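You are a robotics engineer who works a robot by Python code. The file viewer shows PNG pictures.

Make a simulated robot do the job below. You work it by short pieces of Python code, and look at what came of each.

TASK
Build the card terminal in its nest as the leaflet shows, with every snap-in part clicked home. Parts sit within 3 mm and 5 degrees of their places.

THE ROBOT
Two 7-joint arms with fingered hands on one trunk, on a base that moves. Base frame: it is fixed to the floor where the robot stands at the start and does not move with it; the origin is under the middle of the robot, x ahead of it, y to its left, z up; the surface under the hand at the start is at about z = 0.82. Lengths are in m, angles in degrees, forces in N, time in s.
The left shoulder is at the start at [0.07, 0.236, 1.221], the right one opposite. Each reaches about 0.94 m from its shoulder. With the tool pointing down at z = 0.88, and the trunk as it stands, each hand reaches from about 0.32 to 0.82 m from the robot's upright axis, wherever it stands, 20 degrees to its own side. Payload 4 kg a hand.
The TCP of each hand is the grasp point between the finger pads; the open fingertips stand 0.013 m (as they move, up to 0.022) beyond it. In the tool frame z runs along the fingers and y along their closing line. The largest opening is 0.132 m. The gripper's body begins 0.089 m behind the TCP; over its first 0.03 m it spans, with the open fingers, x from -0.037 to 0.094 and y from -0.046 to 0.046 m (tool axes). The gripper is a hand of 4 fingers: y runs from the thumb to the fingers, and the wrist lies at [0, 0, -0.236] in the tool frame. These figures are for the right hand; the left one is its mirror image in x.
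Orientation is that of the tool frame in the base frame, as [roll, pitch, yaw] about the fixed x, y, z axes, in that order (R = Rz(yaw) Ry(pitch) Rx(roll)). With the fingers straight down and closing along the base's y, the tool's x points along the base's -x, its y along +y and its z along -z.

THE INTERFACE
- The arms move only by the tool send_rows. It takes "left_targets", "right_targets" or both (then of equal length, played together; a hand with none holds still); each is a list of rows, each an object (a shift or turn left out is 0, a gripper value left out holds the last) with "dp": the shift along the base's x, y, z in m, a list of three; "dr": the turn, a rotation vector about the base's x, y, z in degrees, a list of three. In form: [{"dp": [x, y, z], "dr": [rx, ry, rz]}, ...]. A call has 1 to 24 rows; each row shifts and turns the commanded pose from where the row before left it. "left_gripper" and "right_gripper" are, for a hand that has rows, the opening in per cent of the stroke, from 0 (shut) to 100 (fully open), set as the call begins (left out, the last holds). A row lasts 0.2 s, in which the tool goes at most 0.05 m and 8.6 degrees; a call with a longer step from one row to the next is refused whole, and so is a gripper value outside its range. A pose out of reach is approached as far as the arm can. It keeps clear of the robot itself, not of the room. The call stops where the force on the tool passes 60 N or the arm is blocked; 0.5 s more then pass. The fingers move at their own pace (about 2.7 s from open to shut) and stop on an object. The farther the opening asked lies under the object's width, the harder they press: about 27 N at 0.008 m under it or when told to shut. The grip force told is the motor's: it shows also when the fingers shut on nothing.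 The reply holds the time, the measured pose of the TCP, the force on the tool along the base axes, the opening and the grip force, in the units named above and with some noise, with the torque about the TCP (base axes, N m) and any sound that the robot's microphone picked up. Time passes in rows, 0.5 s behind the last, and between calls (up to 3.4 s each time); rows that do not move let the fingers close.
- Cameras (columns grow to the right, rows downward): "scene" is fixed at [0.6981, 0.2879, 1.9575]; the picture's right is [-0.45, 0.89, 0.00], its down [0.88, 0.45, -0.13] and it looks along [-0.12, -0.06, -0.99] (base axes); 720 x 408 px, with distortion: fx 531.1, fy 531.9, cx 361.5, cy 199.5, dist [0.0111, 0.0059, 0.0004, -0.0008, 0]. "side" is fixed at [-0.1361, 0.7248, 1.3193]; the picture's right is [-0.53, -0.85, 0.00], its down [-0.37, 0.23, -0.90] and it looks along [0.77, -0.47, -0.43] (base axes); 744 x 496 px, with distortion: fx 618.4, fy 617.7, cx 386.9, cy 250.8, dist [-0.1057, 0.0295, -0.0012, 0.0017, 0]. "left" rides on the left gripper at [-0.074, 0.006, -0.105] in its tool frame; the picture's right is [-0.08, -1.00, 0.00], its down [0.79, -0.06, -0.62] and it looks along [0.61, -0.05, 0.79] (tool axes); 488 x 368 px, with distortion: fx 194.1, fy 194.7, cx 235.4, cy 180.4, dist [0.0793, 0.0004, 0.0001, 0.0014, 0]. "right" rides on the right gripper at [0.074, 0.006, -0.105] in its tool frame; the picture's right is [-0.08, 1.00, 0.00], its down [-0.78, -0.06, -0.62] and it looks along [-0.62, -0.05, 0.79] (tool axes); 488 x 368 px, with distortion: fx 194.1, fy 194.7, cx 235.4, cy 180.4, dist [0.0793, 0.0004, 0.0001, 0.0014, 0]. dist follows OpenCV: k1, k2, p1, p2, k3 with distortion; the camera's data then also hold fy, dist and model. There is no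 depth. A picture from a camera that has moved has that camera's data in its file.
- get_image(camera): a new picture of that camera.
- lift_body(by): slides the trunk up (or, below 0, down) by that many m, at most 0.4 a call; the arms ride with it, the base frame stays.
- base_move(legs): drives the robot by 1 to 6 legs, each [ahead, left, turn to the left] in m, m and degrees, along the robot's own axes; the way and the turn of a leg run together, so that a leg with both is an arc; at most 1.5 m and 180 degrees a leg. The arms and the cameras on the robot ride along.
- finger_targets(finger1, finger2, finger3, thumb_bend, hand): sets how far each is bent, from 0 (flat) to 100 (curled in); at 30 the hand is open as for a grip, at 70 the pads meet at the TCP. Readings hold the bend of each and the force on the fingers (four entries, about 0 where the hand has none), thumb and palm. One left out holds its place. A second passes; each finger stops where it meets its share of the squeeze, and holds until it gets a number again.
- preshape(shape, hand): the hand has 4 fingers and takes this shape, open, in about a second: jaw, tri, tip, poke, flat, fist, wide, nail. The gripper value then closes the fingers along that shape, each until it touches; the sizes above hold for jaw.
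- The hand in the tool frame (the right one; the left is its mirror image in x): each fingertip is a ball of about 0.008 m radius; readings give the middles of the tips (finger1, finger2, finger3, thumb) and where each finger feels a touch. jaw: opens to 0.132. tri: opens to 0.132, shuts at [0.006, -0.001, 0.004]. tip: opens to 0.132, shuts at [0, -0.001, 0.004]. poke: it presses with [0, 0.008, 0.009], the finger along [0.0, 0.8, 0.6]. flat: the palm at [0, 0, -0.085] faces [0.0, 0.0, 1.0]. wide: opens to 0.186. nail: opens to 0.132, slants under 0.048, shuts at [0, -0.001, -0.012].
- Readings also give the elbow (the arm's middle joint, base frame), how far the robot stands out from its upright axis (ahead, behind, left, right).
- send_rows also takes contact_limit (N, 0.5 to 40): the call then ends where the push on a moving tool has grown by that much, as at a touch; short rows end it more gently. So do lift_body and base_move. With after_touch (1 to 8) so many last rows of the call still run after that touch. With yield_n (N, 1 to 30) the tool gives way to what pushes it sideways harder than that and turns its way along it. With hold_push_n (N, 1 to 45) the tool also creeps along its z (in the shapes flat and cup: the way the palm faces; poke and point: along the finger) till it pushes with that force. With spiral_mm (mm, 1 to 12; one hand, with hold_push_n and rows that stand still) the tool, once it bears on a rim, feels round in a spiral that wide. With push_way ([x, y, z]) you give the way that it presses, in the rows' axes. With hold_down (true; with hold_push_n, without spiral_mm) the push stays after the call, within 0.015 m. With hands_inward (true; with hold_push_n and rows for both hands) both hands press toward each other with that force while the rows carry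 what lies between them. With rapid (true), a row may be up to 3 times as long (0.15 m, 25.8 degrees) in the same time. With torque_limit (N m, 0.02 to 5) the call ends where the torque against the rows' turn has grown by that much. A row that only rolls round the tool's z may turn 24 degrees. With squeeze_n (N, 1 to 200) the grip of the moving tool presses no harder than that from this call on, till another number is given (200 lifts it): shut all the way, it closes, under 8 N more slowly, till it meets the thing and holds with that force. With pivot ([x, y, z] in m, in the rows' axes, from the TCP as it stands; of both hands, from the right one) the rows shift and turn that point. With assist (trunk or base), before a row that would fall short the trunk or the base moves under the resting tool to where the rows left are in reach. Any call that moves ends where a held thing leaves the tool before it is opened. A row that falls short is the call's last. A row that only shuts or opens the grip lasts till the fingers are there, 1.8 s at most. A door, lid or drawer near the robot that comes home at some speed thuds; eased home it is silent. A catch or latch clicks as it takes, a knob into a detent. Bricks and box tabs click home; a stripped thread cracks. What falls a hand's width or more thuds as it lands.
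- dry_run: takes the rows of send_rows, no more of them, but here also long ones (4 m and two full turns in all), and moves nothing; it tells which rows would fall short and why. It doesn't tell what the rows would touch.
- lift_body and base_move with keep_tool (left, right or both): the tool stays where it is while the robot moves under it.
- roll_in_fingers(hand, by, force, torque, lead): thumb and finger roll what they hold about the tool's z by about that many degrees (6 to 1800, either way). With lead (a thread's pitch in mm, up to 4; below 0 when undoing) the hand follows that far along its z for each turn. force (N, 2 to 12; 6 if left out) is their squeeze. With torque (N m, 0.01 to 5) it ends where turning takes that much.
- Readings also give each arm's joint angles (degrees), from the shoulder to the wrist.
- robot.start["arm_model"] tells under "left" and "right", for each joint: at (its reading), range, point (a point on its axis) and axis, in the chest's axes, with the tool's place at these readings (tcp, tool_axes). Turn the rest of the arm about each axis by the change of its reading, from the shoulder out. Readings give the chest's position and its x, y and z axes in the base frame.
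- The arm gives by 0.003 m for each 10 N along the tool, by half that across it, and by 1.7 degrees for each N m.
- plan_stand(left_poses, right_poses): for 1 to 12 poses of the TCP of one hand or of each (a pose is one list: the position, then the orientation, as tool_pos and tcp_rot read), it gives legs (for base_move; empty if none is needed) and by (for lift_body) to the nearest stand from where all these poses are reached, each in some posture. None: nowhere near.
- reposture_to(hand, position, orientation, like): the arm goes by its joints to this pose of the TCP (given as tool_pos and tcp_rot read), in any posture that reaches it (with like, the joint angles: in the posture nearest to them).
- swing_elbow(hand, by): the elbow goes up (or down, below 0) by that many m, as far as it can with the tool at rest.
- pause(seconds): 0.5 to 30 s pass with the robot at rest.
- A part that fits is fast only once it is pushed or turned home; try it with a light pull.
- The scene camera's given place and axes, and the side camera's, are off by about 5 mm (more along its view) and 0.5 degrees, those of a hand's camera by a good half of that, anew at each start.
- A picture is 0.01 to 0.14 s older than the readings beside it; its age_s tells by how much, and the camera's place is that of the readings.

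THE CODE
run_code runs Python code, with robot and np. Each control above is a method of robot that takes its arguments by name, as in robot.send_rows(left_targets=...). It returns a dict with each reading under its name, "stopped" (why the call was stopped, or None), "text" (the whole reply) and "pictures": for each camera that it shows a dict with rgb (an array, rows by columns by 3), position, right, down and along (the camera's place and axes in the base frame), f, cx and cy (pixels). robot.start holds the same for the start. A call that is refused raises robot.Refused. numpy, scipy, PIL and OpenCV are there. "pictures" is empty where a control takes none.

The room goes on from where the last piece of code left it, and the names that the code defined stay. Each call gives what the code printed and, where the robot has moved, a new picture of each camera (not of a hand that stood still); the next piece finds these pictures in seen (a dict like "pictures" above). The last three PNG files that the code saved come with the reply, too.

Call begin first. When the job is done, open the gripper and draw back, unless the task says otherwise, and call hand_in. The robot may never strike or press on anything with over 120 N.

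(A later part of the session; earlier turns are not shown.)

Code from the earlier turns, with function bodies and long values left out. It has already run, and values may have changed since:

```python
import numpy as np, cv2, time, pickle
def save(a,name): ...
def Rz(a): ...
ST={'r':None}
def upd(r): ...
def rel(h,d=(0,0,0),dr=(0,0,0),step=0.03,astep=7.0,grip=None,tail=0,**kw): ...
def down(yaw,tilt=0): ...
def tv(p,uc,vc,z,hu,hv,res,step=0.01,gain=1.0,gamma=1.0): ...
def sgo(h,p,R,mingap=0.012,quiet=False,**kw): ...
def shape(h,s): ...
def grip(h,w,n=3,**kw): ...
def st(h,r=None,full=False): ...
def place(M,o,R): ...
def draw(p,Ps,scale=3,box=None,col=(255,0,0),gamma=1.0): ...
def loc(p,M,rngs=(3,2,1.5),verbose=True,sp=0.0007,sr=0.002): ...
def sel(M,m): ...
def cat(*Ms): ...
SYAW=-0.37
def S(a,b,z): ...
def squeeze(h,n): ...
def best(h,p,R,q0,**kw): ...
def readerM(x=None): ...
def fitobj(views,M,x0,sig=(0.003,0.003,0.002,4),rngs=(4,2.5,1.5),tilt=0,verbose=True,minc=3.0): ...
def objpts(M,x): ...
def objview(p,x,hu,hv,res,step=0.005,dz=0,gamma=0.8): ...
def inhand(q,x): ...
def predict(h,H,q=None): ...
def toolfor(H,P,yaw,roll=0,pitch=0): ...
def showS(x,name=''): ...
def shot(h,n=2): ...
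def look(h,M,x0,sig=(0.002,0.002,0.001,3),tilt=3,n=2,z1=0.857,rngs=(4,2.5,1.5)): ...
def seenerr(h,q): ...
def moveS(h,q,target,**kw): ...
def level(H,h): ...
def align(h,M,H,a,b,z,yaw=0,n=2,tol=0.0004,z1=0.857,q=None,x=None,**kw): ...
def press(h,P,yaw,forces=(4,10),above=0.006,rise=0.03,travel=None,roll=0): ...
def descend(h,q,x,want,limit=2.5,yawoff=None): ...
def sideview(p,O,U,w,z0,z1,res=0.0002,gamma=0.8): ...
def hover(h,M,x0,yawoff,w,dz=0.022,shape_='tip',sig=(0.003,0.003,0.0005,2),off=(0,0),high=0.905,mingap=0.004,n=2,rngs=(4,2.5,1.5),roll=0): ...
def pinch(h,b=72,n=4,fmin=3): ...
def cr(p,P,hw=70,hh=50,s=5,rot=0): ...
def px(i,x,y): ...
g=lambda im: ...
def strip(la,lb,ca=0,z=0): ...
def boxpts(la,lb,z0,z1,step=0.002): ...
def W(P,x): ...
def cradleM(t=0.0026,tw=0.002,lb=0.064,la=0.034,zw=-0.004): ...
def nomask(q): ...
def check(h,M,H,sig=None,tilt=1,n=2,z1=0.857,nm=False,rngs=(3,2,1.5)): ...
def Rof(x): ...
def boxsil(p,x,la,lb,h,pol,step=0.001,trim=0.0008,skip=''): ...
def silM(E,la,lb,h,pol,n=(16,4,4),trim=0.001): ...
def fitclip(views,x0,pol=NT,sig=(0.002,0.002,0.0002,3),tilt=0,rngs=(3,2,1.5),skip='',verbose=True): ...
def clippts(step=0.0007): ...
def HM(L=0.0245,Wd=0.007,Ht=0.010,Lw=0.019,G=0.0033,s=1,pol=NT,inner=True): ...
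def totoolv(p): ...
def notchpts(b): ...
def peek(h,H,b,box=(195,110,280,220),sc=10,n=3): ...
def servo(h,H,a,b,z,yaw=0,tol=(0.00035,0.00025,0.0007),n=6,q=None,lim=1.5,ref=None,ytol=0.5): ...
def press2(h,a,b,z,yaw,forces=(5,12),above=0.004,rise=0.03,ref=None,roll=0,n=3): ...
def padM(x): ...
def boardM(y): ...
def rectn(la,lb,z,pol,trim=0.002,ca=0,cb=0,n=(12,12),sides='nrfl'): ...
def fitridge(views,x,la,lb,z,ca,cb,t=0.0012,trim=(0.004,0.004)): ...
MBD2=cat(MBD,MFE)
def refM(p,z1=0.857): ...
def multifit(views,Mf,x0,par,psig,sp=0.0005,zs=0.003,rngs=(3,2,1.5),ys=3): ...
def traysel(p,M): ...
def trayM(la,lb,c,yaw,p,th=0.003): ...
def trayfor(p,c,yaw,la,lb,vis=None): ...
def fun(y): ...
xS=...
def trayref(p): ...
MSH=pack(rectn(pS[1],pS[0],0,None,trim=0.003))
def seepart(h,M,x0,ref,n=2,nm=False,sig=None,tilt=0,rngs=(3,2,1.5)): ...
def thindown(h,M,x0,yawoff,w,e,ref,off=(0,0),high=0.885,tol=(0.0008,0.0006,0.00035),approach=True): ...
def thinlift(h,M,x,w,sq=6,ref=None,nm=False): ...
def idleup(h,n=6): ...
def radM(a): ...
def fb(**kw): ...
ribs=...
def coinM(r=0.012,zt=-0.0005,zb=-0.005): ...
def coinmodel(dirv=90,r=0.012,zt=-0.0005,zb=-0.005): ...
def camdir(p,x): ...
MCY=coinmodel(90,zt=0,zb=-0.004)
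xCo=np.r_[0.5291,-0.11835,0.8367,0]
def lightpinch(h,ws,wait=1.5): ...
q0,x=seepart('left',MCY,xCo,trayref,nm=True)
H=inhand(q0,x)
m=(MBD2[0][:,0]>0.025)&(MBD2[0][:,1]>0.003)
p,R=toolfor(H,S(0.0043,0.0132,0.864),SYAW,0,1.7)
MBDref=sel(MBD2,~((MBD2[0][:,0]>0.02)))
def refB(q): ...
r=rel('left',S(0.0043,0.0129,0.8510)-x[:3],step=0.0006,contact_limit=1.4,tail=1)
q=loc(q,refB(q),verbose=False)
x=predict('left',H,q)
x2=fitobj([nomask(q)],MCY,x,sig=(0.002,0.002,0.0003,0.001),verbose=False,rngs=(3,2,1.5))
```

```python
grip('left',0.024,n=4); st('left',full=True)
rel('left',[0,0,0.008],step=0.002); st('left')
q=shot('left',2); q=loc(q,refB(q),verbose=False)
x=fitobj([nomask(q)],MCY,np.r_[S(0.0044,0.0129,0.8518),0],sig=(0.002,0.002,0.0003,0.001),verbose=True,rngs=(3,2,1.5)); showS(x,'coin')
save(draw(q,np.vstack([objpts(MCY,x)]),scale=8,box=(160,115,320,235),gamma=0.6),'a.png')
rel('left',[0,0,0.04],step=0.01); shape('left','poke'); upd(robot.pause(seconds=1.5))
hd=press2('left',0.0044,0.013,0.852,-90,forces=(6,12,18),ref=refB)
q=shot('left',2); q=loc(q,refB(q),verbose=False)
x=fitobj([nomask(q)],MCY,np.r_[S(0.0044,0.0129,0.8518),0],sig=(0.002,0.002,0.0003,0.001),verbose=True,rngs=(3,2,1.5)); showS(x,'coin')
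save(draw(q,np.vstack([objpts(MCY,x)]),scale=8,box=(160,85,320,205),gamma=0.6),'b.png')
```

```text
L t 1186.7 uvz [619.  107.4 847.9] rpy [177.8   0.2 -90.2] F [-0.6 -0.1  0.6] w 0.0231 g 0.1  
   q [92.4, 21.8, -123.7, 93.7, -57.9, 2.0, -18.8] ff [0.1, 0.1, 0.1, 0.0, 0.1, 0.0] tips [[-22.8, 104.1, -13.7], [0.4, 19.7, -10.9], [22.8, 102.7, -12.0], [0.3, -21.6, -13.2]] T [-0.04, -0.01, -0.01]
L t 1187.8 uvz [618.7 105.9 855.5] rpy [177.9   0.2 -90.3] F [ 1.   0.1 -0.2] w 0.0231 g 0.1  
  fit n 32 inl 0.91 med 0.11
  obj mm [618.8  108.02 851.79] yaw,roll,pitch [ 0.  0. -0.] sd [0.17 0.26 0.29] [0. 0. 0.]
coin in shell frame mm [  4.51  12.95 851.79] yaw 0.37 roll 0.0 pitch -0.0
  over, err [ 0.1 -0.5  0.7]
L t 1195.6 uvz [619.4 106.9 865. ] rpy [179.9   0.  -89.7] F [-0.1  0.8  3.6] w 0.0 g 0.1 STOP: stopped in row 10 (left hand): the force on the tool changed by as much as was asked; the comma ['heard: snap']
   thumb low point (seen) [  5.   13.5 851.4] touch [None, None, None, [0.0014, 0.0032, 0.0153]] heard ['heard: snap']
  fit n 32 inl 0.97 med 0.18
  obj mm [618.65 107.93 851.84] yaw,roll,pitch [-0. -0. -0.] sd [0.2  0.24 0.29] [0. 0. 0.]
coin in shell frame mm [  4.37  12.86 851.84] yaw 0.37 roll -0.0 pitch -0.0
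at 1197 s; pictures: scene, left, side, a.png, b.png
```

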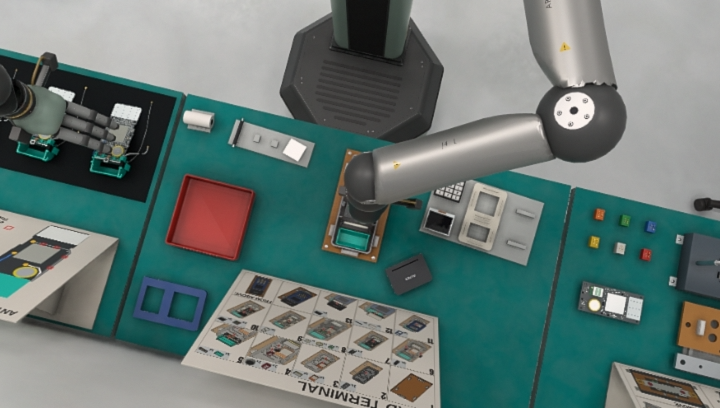

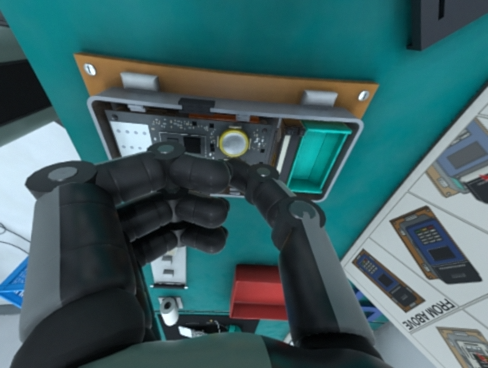

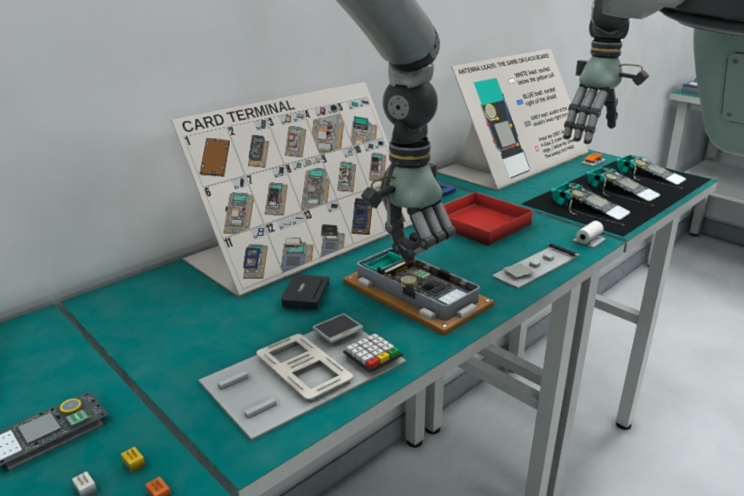

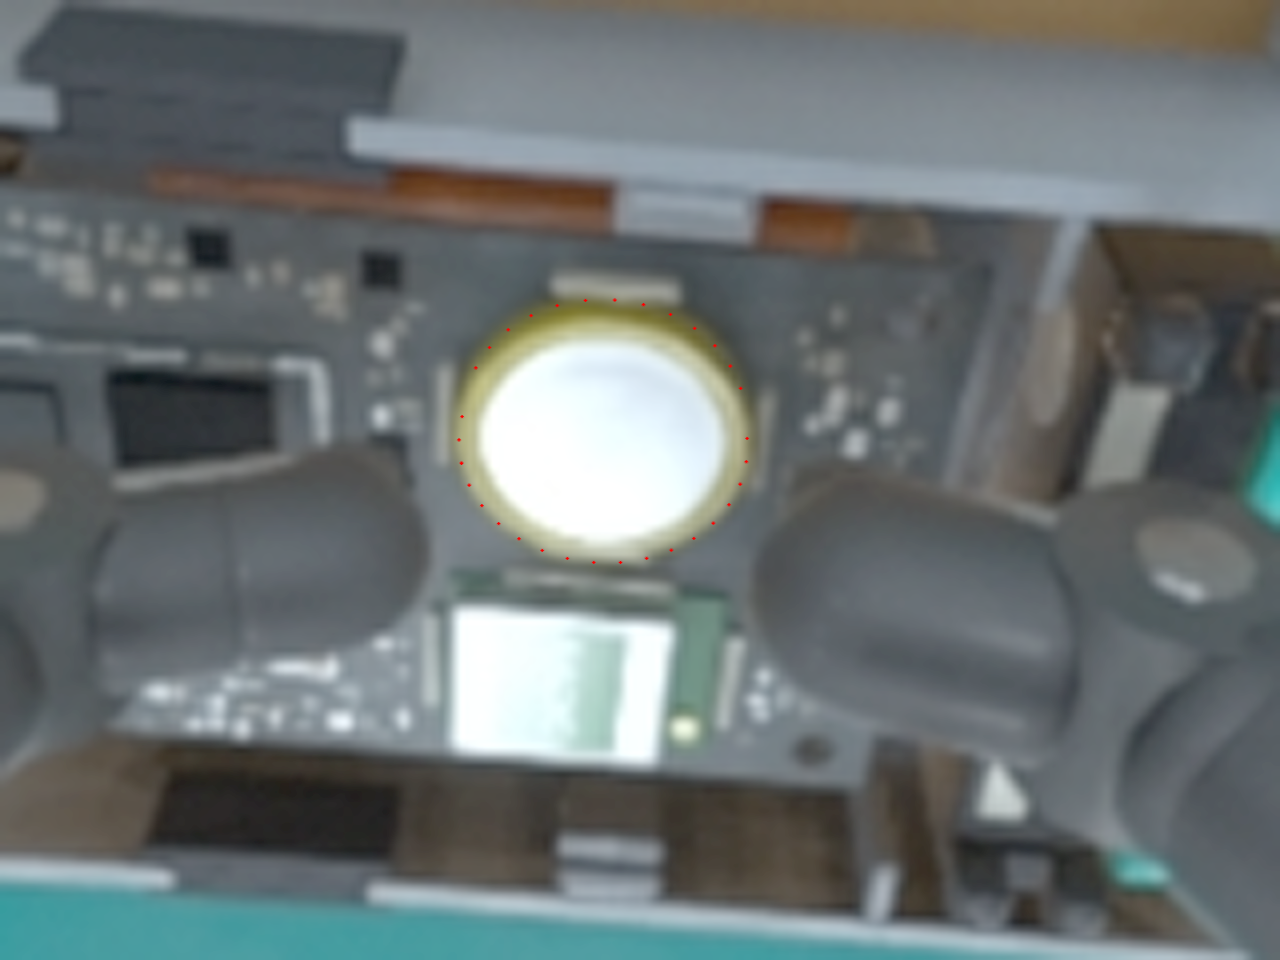

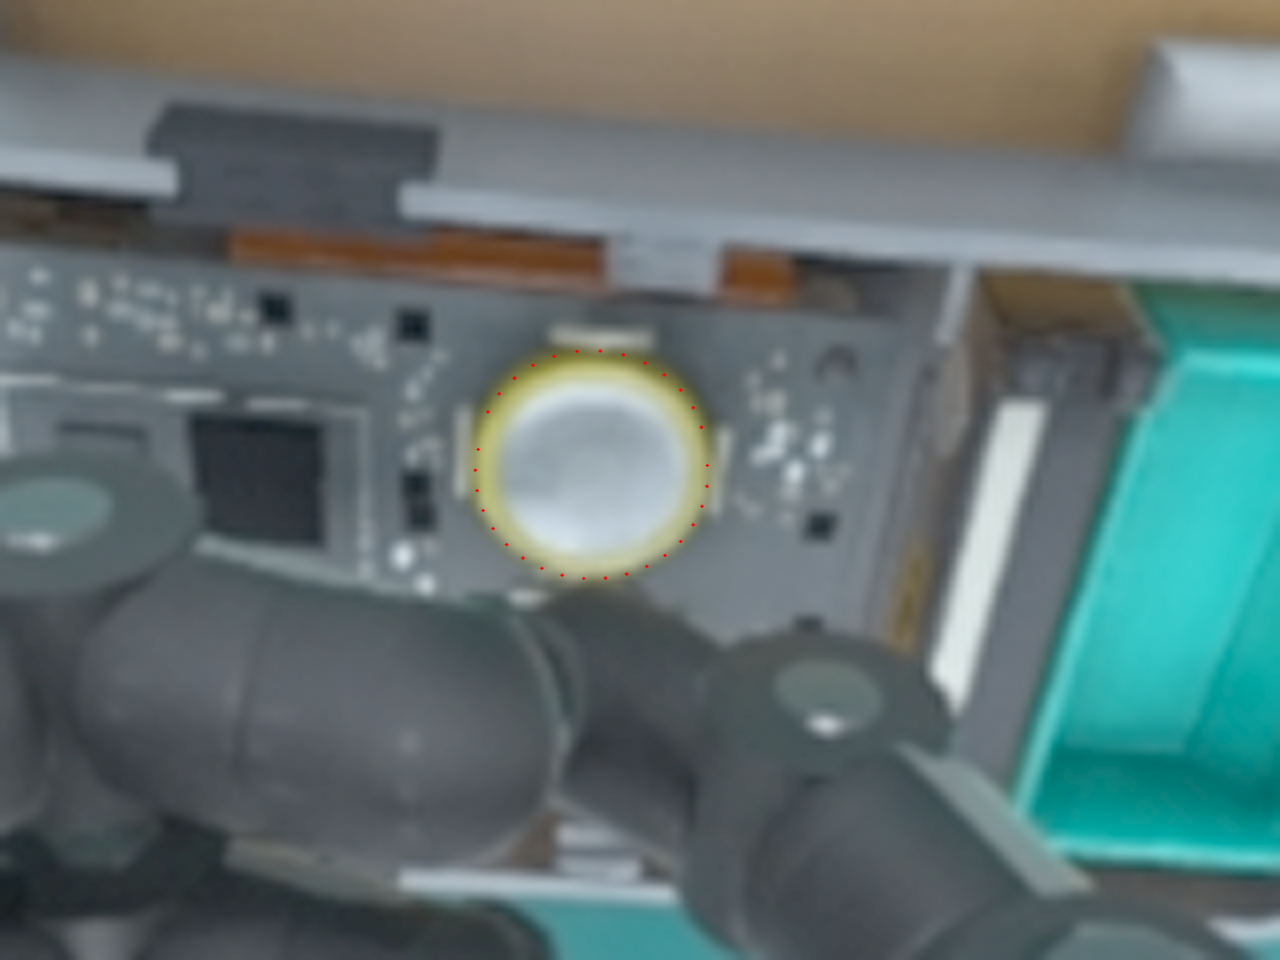

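```python
print(xS, MSH[0].min(0)*1000, MSH[0].max(0)*1000, len(MSH[0]))
f=MBD2[0][np.abs(MBD2[0][:,2]-0.0024)<1e-4]; print('fence',f.min(0)*1000,f.max(0)*1000)
rel('left',[0,0,0.01]); shape('left','nail'); grip('left',0.042,n=2)
sgo('left',[0.5324,-0.0726,0.900],down(-16.6),astep=8,quiet=True,step=0.025)
sgo('left',[0.5324,-0.0726,0.850],down(-16.6),step=0.012)
q=shot('left',2); q=loc(q,trayref(q)); qS=[q]
xs=np.r_[xS[:3],73.4]
x=fitobj([q],MSH,xs,sig=(0.002,0.002,0.0003,2))
save(draw(q,objpts(MSH,x),scale=5,box=(120,80,380,250),gamma=0.8),'a.png')
save(tv(q,0.528,-0.10,0.8322,0.035,0.07,0.00015,step=0.01),'b.png')
```

```text
[  0.5324  -0.0726   0.8321 -16.5811] [-19.2528 -18.1955   0.    ] [19.2528 18.1955  0.    ] 48
fence [-26.475 -17.725   2.4  ] [11.075 17.725  2.4  ]
L t 1204.9 uvz [533.  -73.2 848.4] rpy [-179.9   -0.3  -16.5] F [-0.7  0.7 -0.3] w 0.0413 g 0.0  
  fit n 70 inl 1.00 med 0.08
  loc mm [0.6  0.05 0.44] deg [ 0.02 -0.01 -0.06] sd [0.19 0.16 0.4 ]
  fit n 48 inl 0.96 med 0.12
  obj mm [532.48 -72.79 832.1 ] yaw,roll,pitch [73.22 -0.   -0.  ] sd [0.19 0.12 0.26] [0.47 0.   0.  ]
at 1205 s; pictures: scene, left, side, a.png, b.png
```

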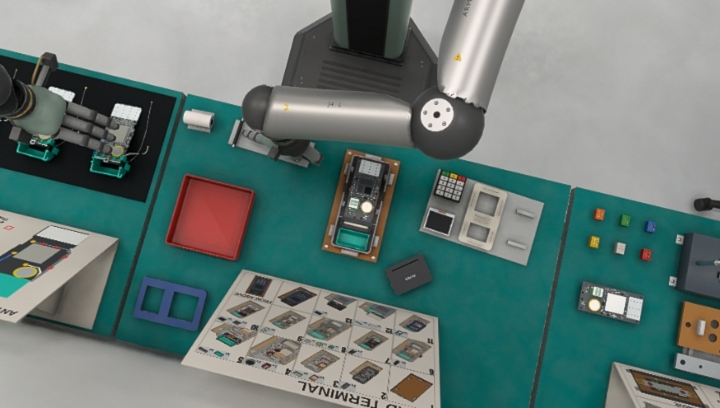

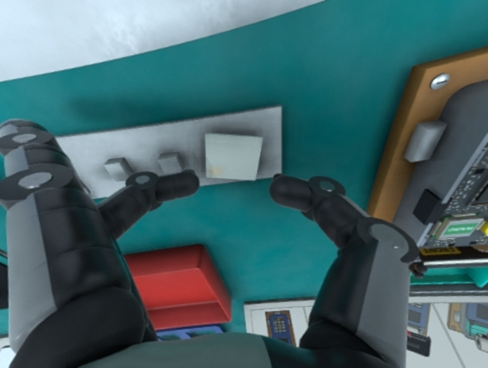

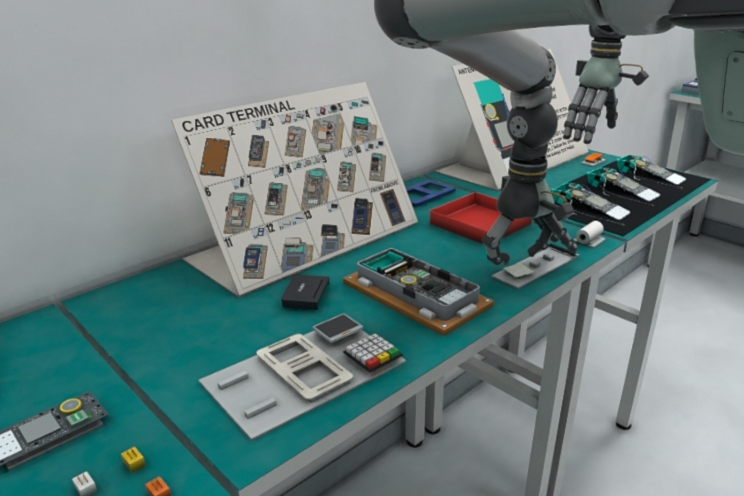

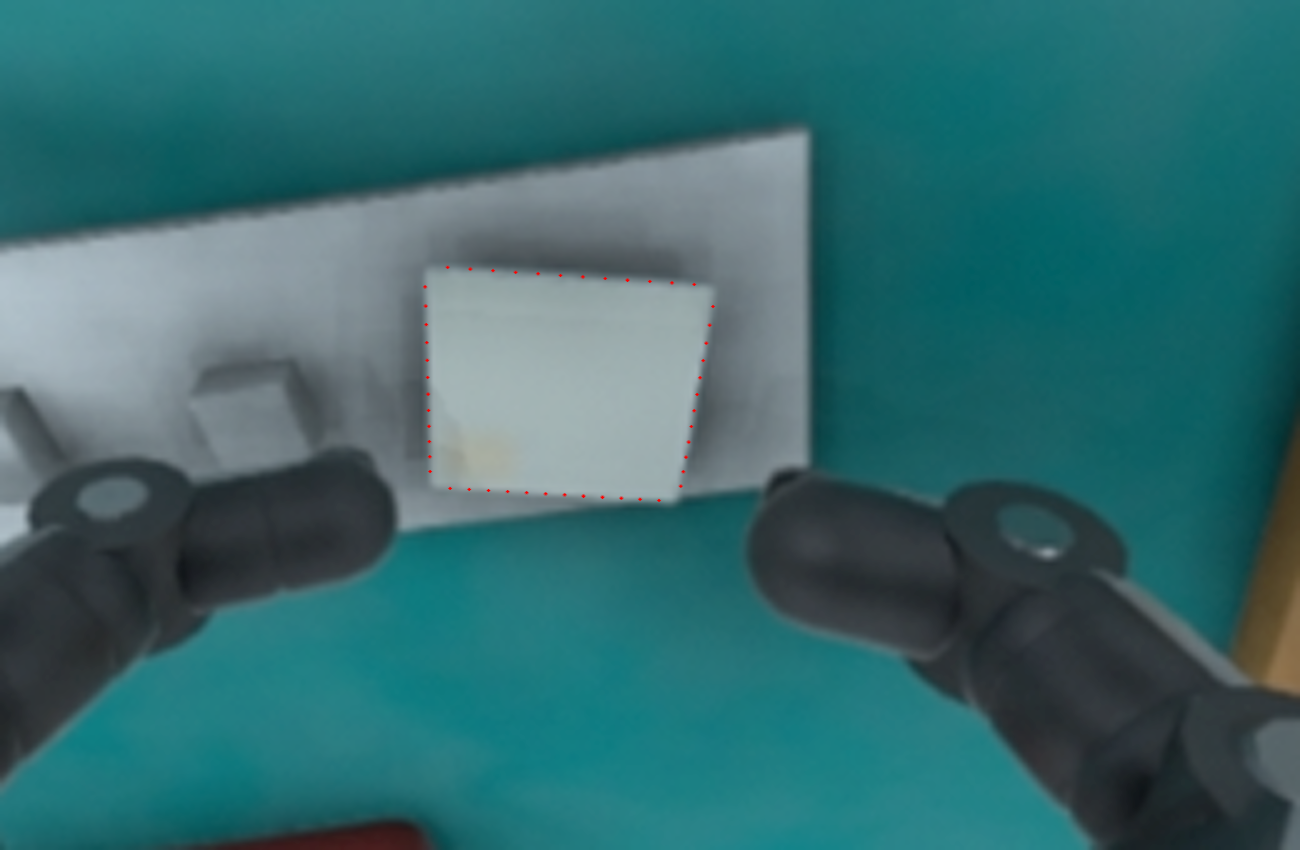

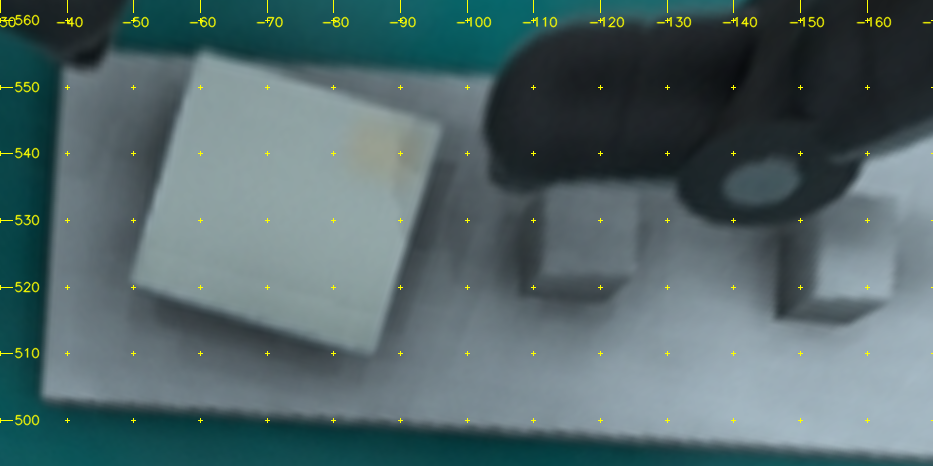

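```python
xs=x[:4].copy(); xs[2]=0.8321
grip('left',0.038,n=3); 
sgo('left',np.r_[xs[:2],0.836]-down(-16.8)@np.array([0.005,0,0]),down(-16.8),step=0.006)
q,x=thindown('left',MSH,xs,-90,0.038,0.0016,trayref,off=(0.005,0),approach=False)
st('left',full=True)
save(draw(q,objpts(MSH,x),scale=8,box=(160,125,320,225),gamma=0.8),'a.png')
```

```text
L t 1206.7 uvz [527.9 -71.1 837.5] rpy [179.9   0.1 -16.6] F [ 0.4 -0.4 -0.3] w 0.0374 g 0.1  
   part [532.5  -72.79 832.11] yaw 73.16 in tool [4.18 0.7  5.38] read-seen [-0.8 -0.2  0. ]
   part [532.63 -72.66 832.11] yaw 73.03 in tool [ 5.64  0.11 -4.96] read-seen [ 0.1  0.2 -0.4]
   part [532.64 -72.82 832.11] yaw 73.32 in tool [ 4.5  -0.61 -4.65] read-seen [-1.1 -0.2  0. ]
L t 1208.9 uvz [527.  -72.3 827.5] rpy [179.9   0.2 -16.6] F [ 0.4  0.6 -0.9] w 0.0374 g 0.0  
   q [80.4, 0.2, -113.9, 90.1, -65.9, -9.6, 73.4] ff [0.0, 0.1, 0.1, 0.0, 0.0, 0.1] tips [[-23.2, 102.1, -12.3], [-0.6, 26.6, -10.8], [22.9, 99.6, -9.7], [-0.1, -27.8, -11.9]] T [0.01, -0.02, -0.01]
at 1209 s; pictures: scene, left, side, a.png
```

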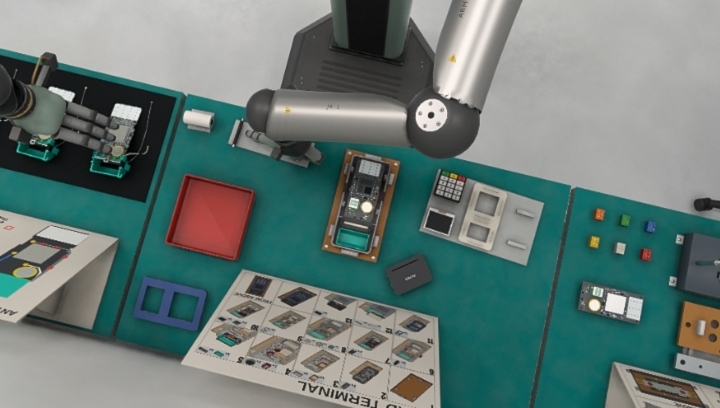

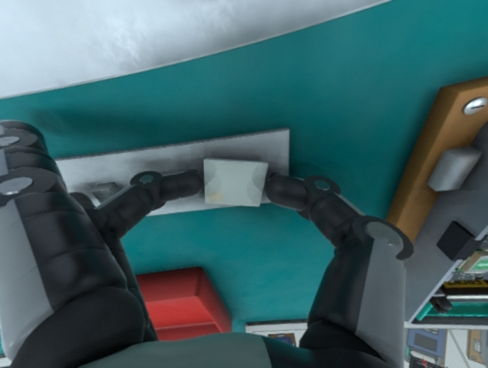

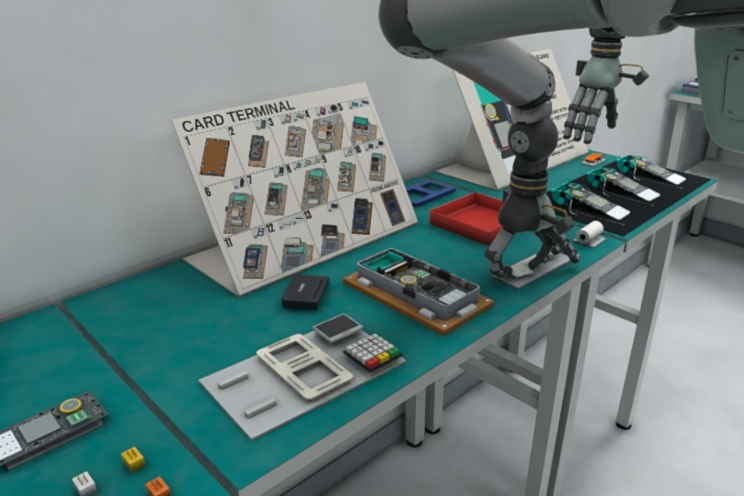

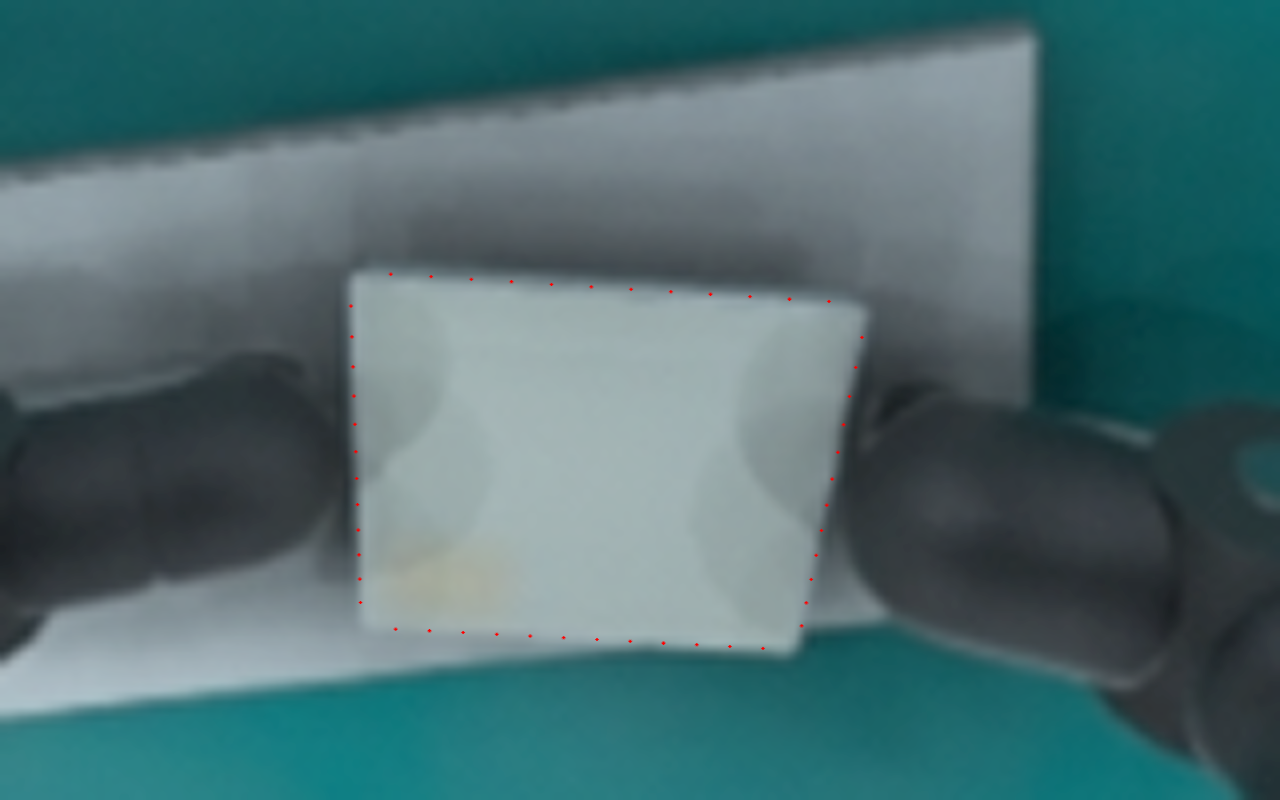

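```python
lightpinch('left',(0.0308,),wait=1.0)
q0,x=seepart('left',MSH,x,trayref,nm=True); H=inhand(q0,x)
save(draw(q0,objpts(MSH,x),scale=8,box=(160,125,320,225),gamma=0.8),'a.png')
```

```text
L t 1210.4 uvz [528.1 -72.5 828.2] rpy [179.8   0.1 -16.6] F [ 0.3 -0.5  2.9] w 0.0272 g 1.6  
   q [80.5, 0.3, -113.8, 90.2, -65.8, -9.6, 73.4] ff [0.0, 3.3, 1.5, 0.1, 3.8, 0.0] tips [[-22.9, 91.9, -3.8], [0.1, 19.4, -11.9], [22.8, 94.7, -5.8], [-0.7, -24.3, -13.3]] T [-0.01, -0.01, -0.03]
[12.0, 68.0, 9.0, 50.0] [None, [-0.0004, 0.0184, -0.0049], [0.0219, 0.0888, -0.003], [-0.0008, -0.0205, -0.005]]
[4.0, 67.0, 4.0, 50.0] [0.0, 2.6, 0.0, 0.0, 1.2, 0.0]
L t 1212.3 uvz [525.9 -72.5 827.2] rpy [179.8   0.2 -16.6] F [-0.8 -0.1  1.6] w 0.1137 g 1.2  
   q [80.5, 0.3, -113.9, 90.2, -65.9, -9.6, 73.4] ff [0.0, 2.5, 0.0, 0.1, 0.4, 0.0] tips [[-23.7, 103.3, -12.7], [-0.2, 20.9, -11.7], [22.7, 103.0, -12.2], [-0.2, -22.9, -12.3]] T [0.0, -0.01, -0.01]
[0.0, 68.0, 0.0, 51.0] [None, [0.0018, 0.0188, -0.0052], None, [-0.0002, -0.0205, -0.0063]]
   part [532.72 -72.49 832.1 ] yaw 73.66 in tool [ 4.42 -1.13 -4.16] read-seen [-2.2 -0.2 -0.8]
at 1212 s; pictures: scene, left, side, a.png
```

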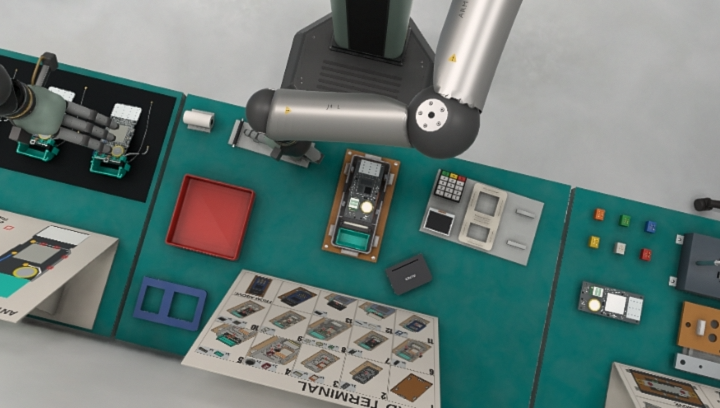

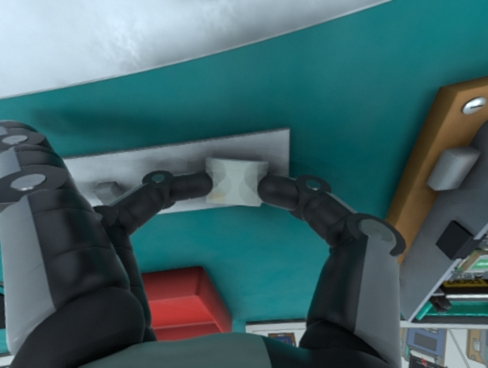

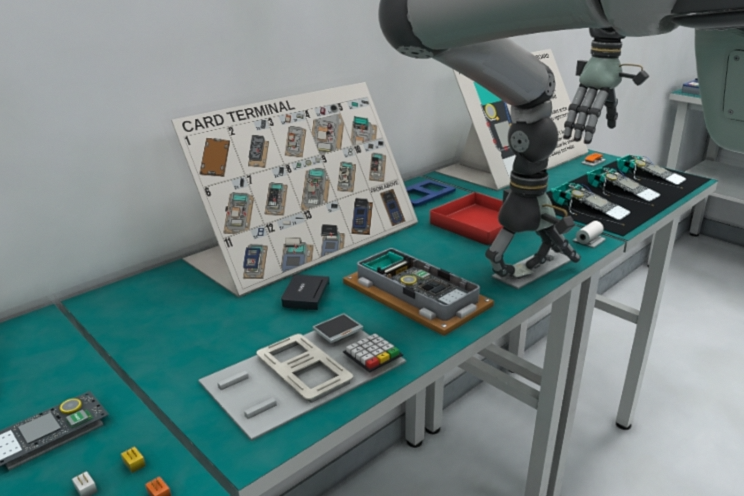

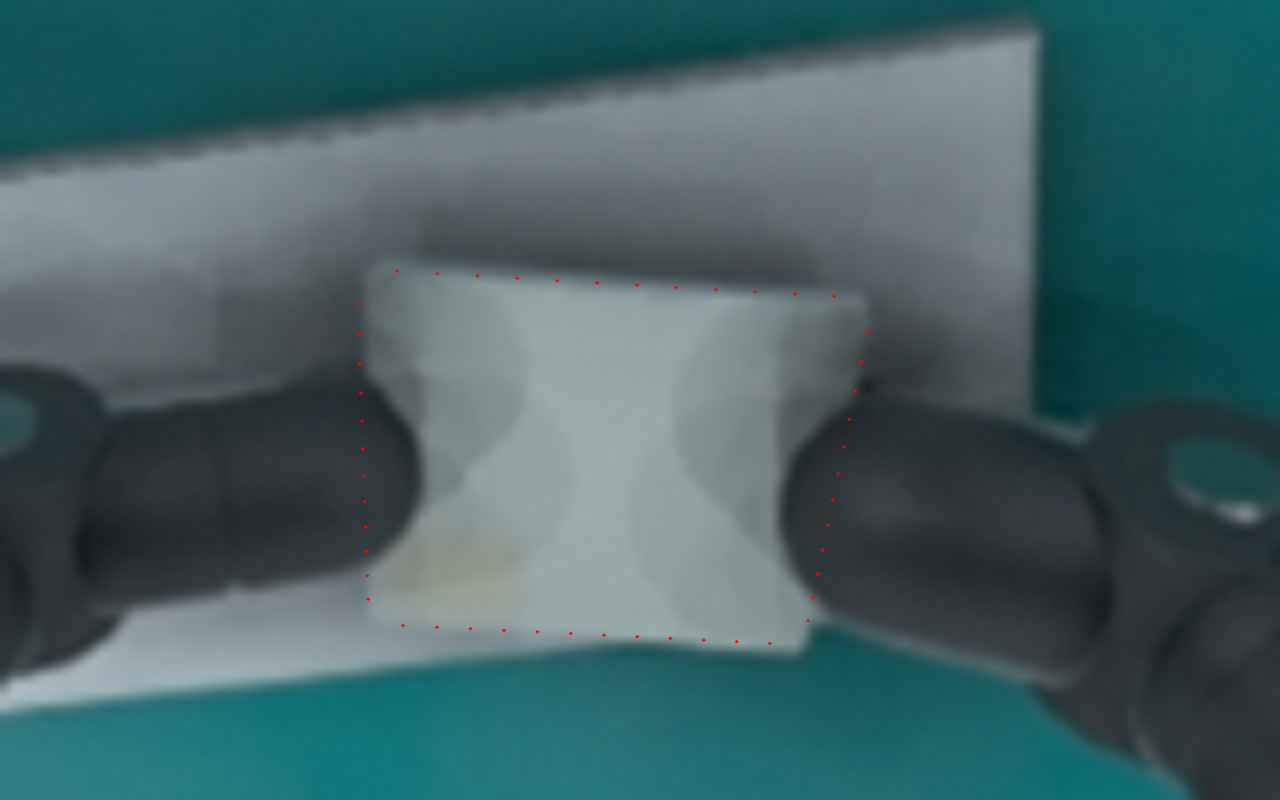

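```python
rel('left',[0,0,0.0015],step=0.0005); st('left',full=True); print(ST['r'].get('left_touch'))
q1=shot('left',2)
rel('left',[0,0,0.004],step=0.001); st('left',full=True); print(ST['r'].get('left_touch'))
q,x=seepart('left',MSH,predict('left',H),trayref,nm=False,sig=(0.002,0.002,0.001,2),tilt=3); print(x[3:])
save(np.hstack([draw(p,objpts(MSH,predict('left',H,p)),scale=7,box=(185,135,290,225),gamma=0.9) for p in (q1,q)]),'a.png'); print(H[0]*1000)
```

```text
L t 1213.4 uvz [525.7 -72.7 827.5] rpy [179.8   0.2 -16.6] F [0.3 0.  0.9] w 0.1137 g 1.0 STOP: stopped in row 3 (left hand): the held thing left the tool; the commanded pose is now the measu 
   q [80.5, 0.2, -113.8, 90.2, -66.0, -9.6, 73.5] ff [0.1, 1.7, 0.2, 0.0, 0.0, 0.1] tips [[-23.7, 103.3, -12.7], [-0.2, 20.9, -11.7], [23.5, 103.5, -13.1], [-0.2, -22.9, -12.3]] T [0.03, 0.01, -0.02]
[None, [0.0022, 0.0184, -0.0037], None, None]
L t 1214.5 uvz [526.7 -71.  830.7] rpy [179.9   0.1 -16.6] F [-0.4 -0.   0.2] w 0.1137 g 0.2  
   q [80.8, 0.4, -113.5, 90.8, -66.3, -9.5, 73.9] ff [0.0, 0.1, 0.0, 0.0, 0.0, 0.1] tips [[-23.7, 103.3, -12.7], [-0.2, 20.9, -11.7], [23.5, 103.5, -13.1], [-0.2, -22.9, -12.3]] T [-0.01, 0.01, 0.01]
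None
   part [532.69 -71.36 835.19] yaw 73.37 in tool [ 4.57 -2.08 -3.57] read-seen [-1.   1.1 -0.9]
[73.3742 -0.9693 -0.7088]
[ 4.4192 -1.1269 -4.1569]
at 1215 s; pictures: scene, left, side, a.png
```

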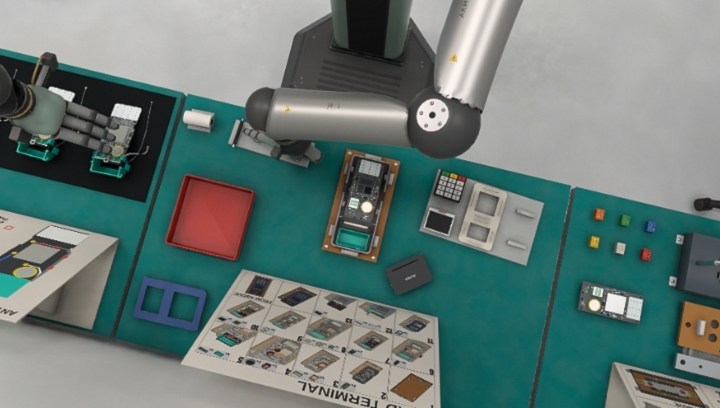

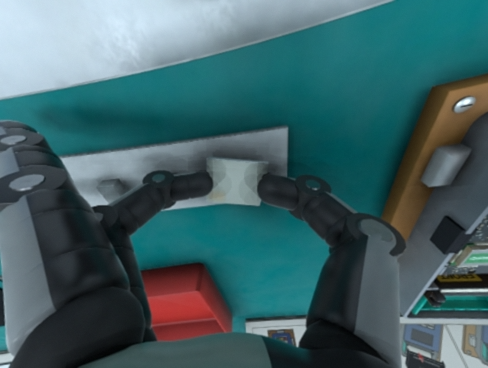

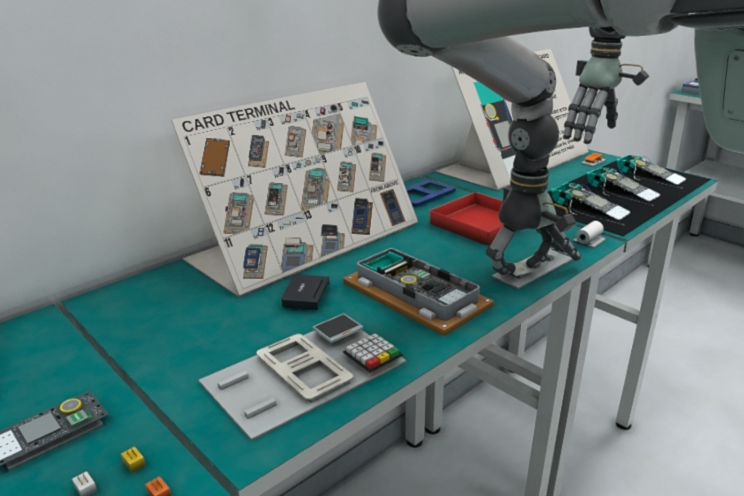

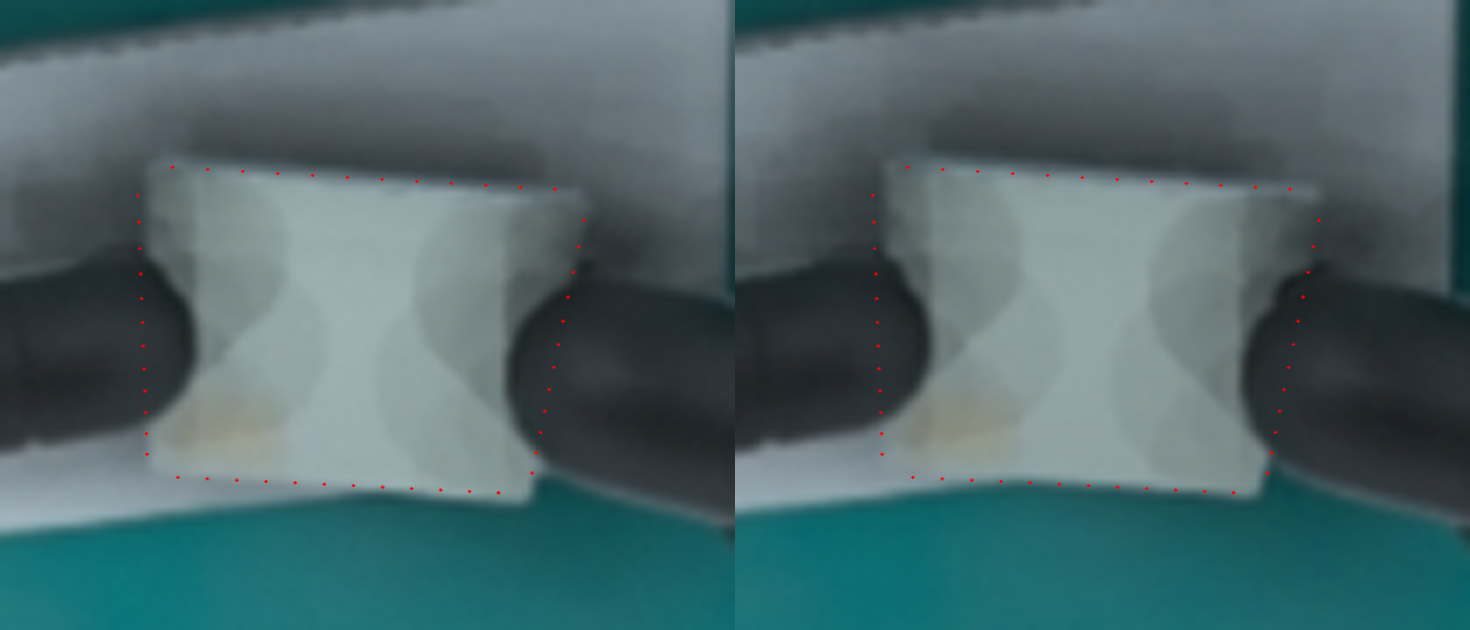

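```python
rel('left',[0,0,0.003],step=0.001)
grip('left',0.0235,n=4,squeeze_n=4); st('left',full=True); print(ST['r'].get('left_touch'),ST['r']['left_bend'])
lightpinch('left',(),wait=1.5)
q,x=seepart('left',MSH,predict('left',H),trayref,nm=False,sig=(0.002,0.002,0.001,2),tilt=3); print(x[3:])
save(draw(q,objpts(MSH,x),scale=9,box=(175,135,300,225),gamma=0.9),'a.png')
```

```text
L t 1216.8 uvz [528.2 -71.4 835.4] rpy [179.9   0.2 -16.6] F [ 0.4 -0.2  0.1] w 0.0224 g 0.1  
   q [81.1, 0.6, -113.2, 91.3, -66.7, -9.4, 74.1] ff [0.0, 0.0, 0.0, 0.0, 1.0, 0.0] tips [[-23.3, 97.2, -7.7], [-0.3, 18.6, -11.5], [23.4, 97.2, -7.7], [-0.3, -21.1, -12.8]] T [0.06, -0.03, -0.05]
[None, None, None, [-0.0004, -0.0178, -0.0032]] [6.0, 69.0, 5.0, 52.0]
[1.0, 69.0, 2.0, 52.0] [0.0, 0.0, 0.0, 0.1, 1.1, 0.0]
L t 1222.9 uvz [526.2 -70.9 833.9] rpy [179.9   0.3 -16.6] F [-0.1  0.4  0.2] w 0.1119 g 0.5  
   q [81.1, 0.5, -113.2, 91.2, -66.6, -9.4, 74.1] ff [0.0, 0.0, 0.1, 0.0, 1.2, 0.1] tips [[-23.1, 102.6, -12.8], [-0.3, 18.6, -11.5], [23.7, 93.0, -4.2], [0.1, -20.7, -13.1]] T [0.0, -0.02, 0.02]
[0.0, 69.0, 10.0, 52.0] [None, None, None, [-0.0002, -0.0172, -0.0039]]
   part [532.33 -71.57 838.41] yaw 72.88 in tool [ 4.19 -1.83 -3.93] read-seen [-1.6  1.3 -0.6]
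[72.8783 -0.8047 -2.1472]
at 1223 s; pictures: scene, left, side, a.png
```

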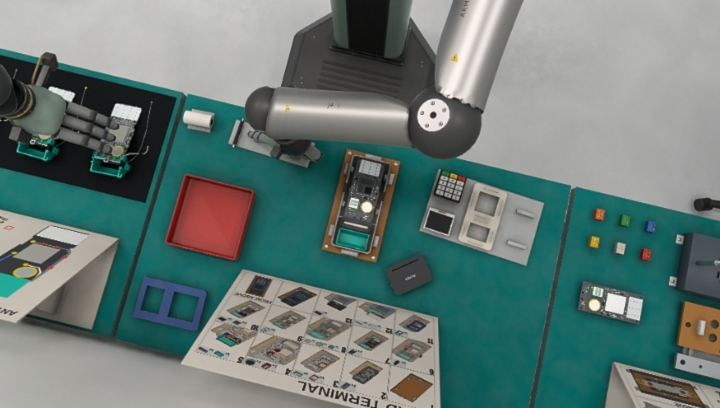

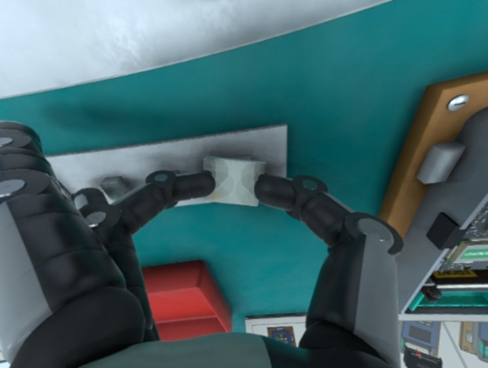

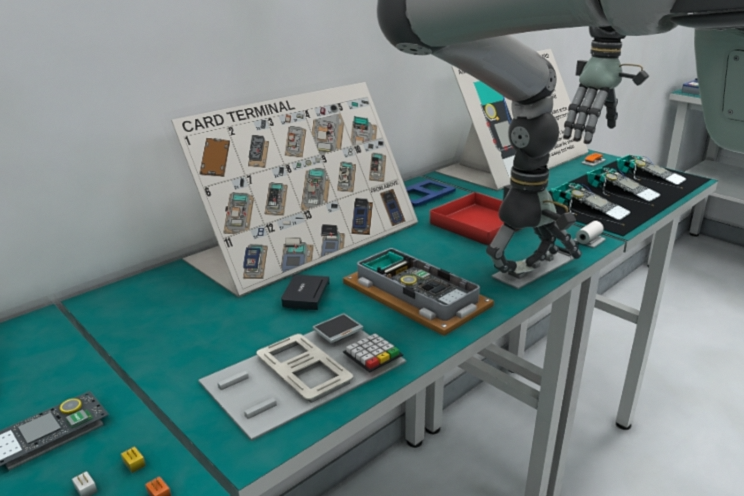

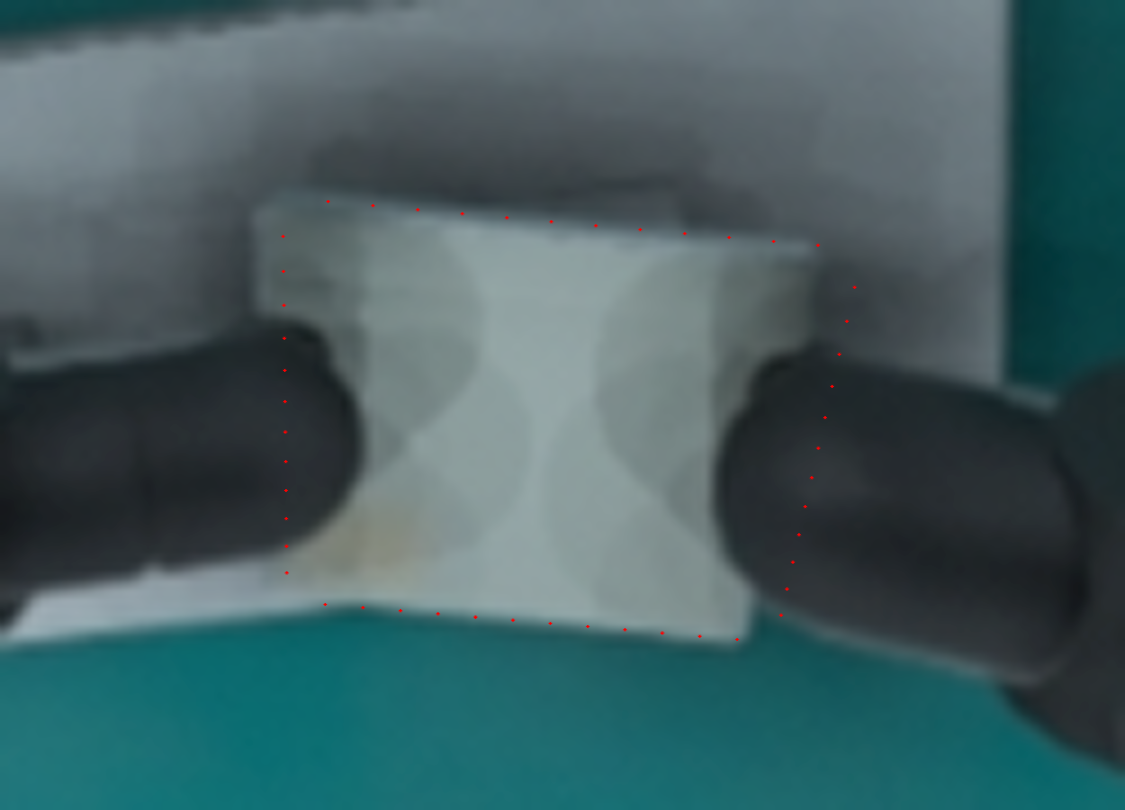

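```python
fb(finger3=0)
r=rel('left',[0.0003,0.0013,-0.0062],step=0.001,contact_limit=1.5); st('left',full=True); print(r.get('left_touch'))
q=shot('left',2); q=loc(q,trayref(q),verbose=False); print(q['tcp']*1000)
save(draw(q,objpts(MSH,xs),scale=9,box=(175,135,300,225),gamma=0.9),'a.png')
```

```text
{'finger3': 0} [0.0, 69.0, 12.0, 52.0] [0.1, 0.1, 1.0, 0.0, 1.1, 0.0] [[-23.1, 102.6, -12.8], [-0.3, 18.6, -11.5], [22.1, 90.8, -2.6], [0.1, -20.7, -13.1]] []
L t 1225.0 uvz [527.5 -71.9 834.2] rpy [179.6   0.1 -16.6] F [ 0.1 -0.1  1.6] w 0.1119 g 1.3 STOP: stopped in row 3 (left hand): the force on the tool changed by as much as was asked; the comman 
   q [81.0, 0.6, -113.2, 91.2, -66.5, -9.4, 73.9] ff [0.0, 0.0, 1.4, 0.0, 1.2, 0.1] tips [[-23.1, 102.6, -12.8], [-0.3, 18.6, -11.5], [22.1, 90.8, -2.6], [0.1, -20.7, -13.1]] T [-0.12, -0.03, -0.03]
[None, None, [0.0224, 0.088, 0.0028], [-0.0006, -0.0168, -0.004]]
[527.938  -73.3821 834.3799]
Traceback (most recent call last):
  File "code205", line 5, in <module>
    save(draw(q,objpts(MSH,xs),scale=9,box=(175,135,300,225),gamma=0.9),'a.png')
                ~~~~~~^^^^^^^^
  File "code38", line 16, in objpts
    def objpts(M,x): return place(M,x[:3],Rz(x[3])@Ry(x[5])@Rx(x[4]))[0]
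                                                      ~^^^
IndexError: index 5 is out of bounds for axis 0 with size 4
at 1225 s; pictures: scene, side
```

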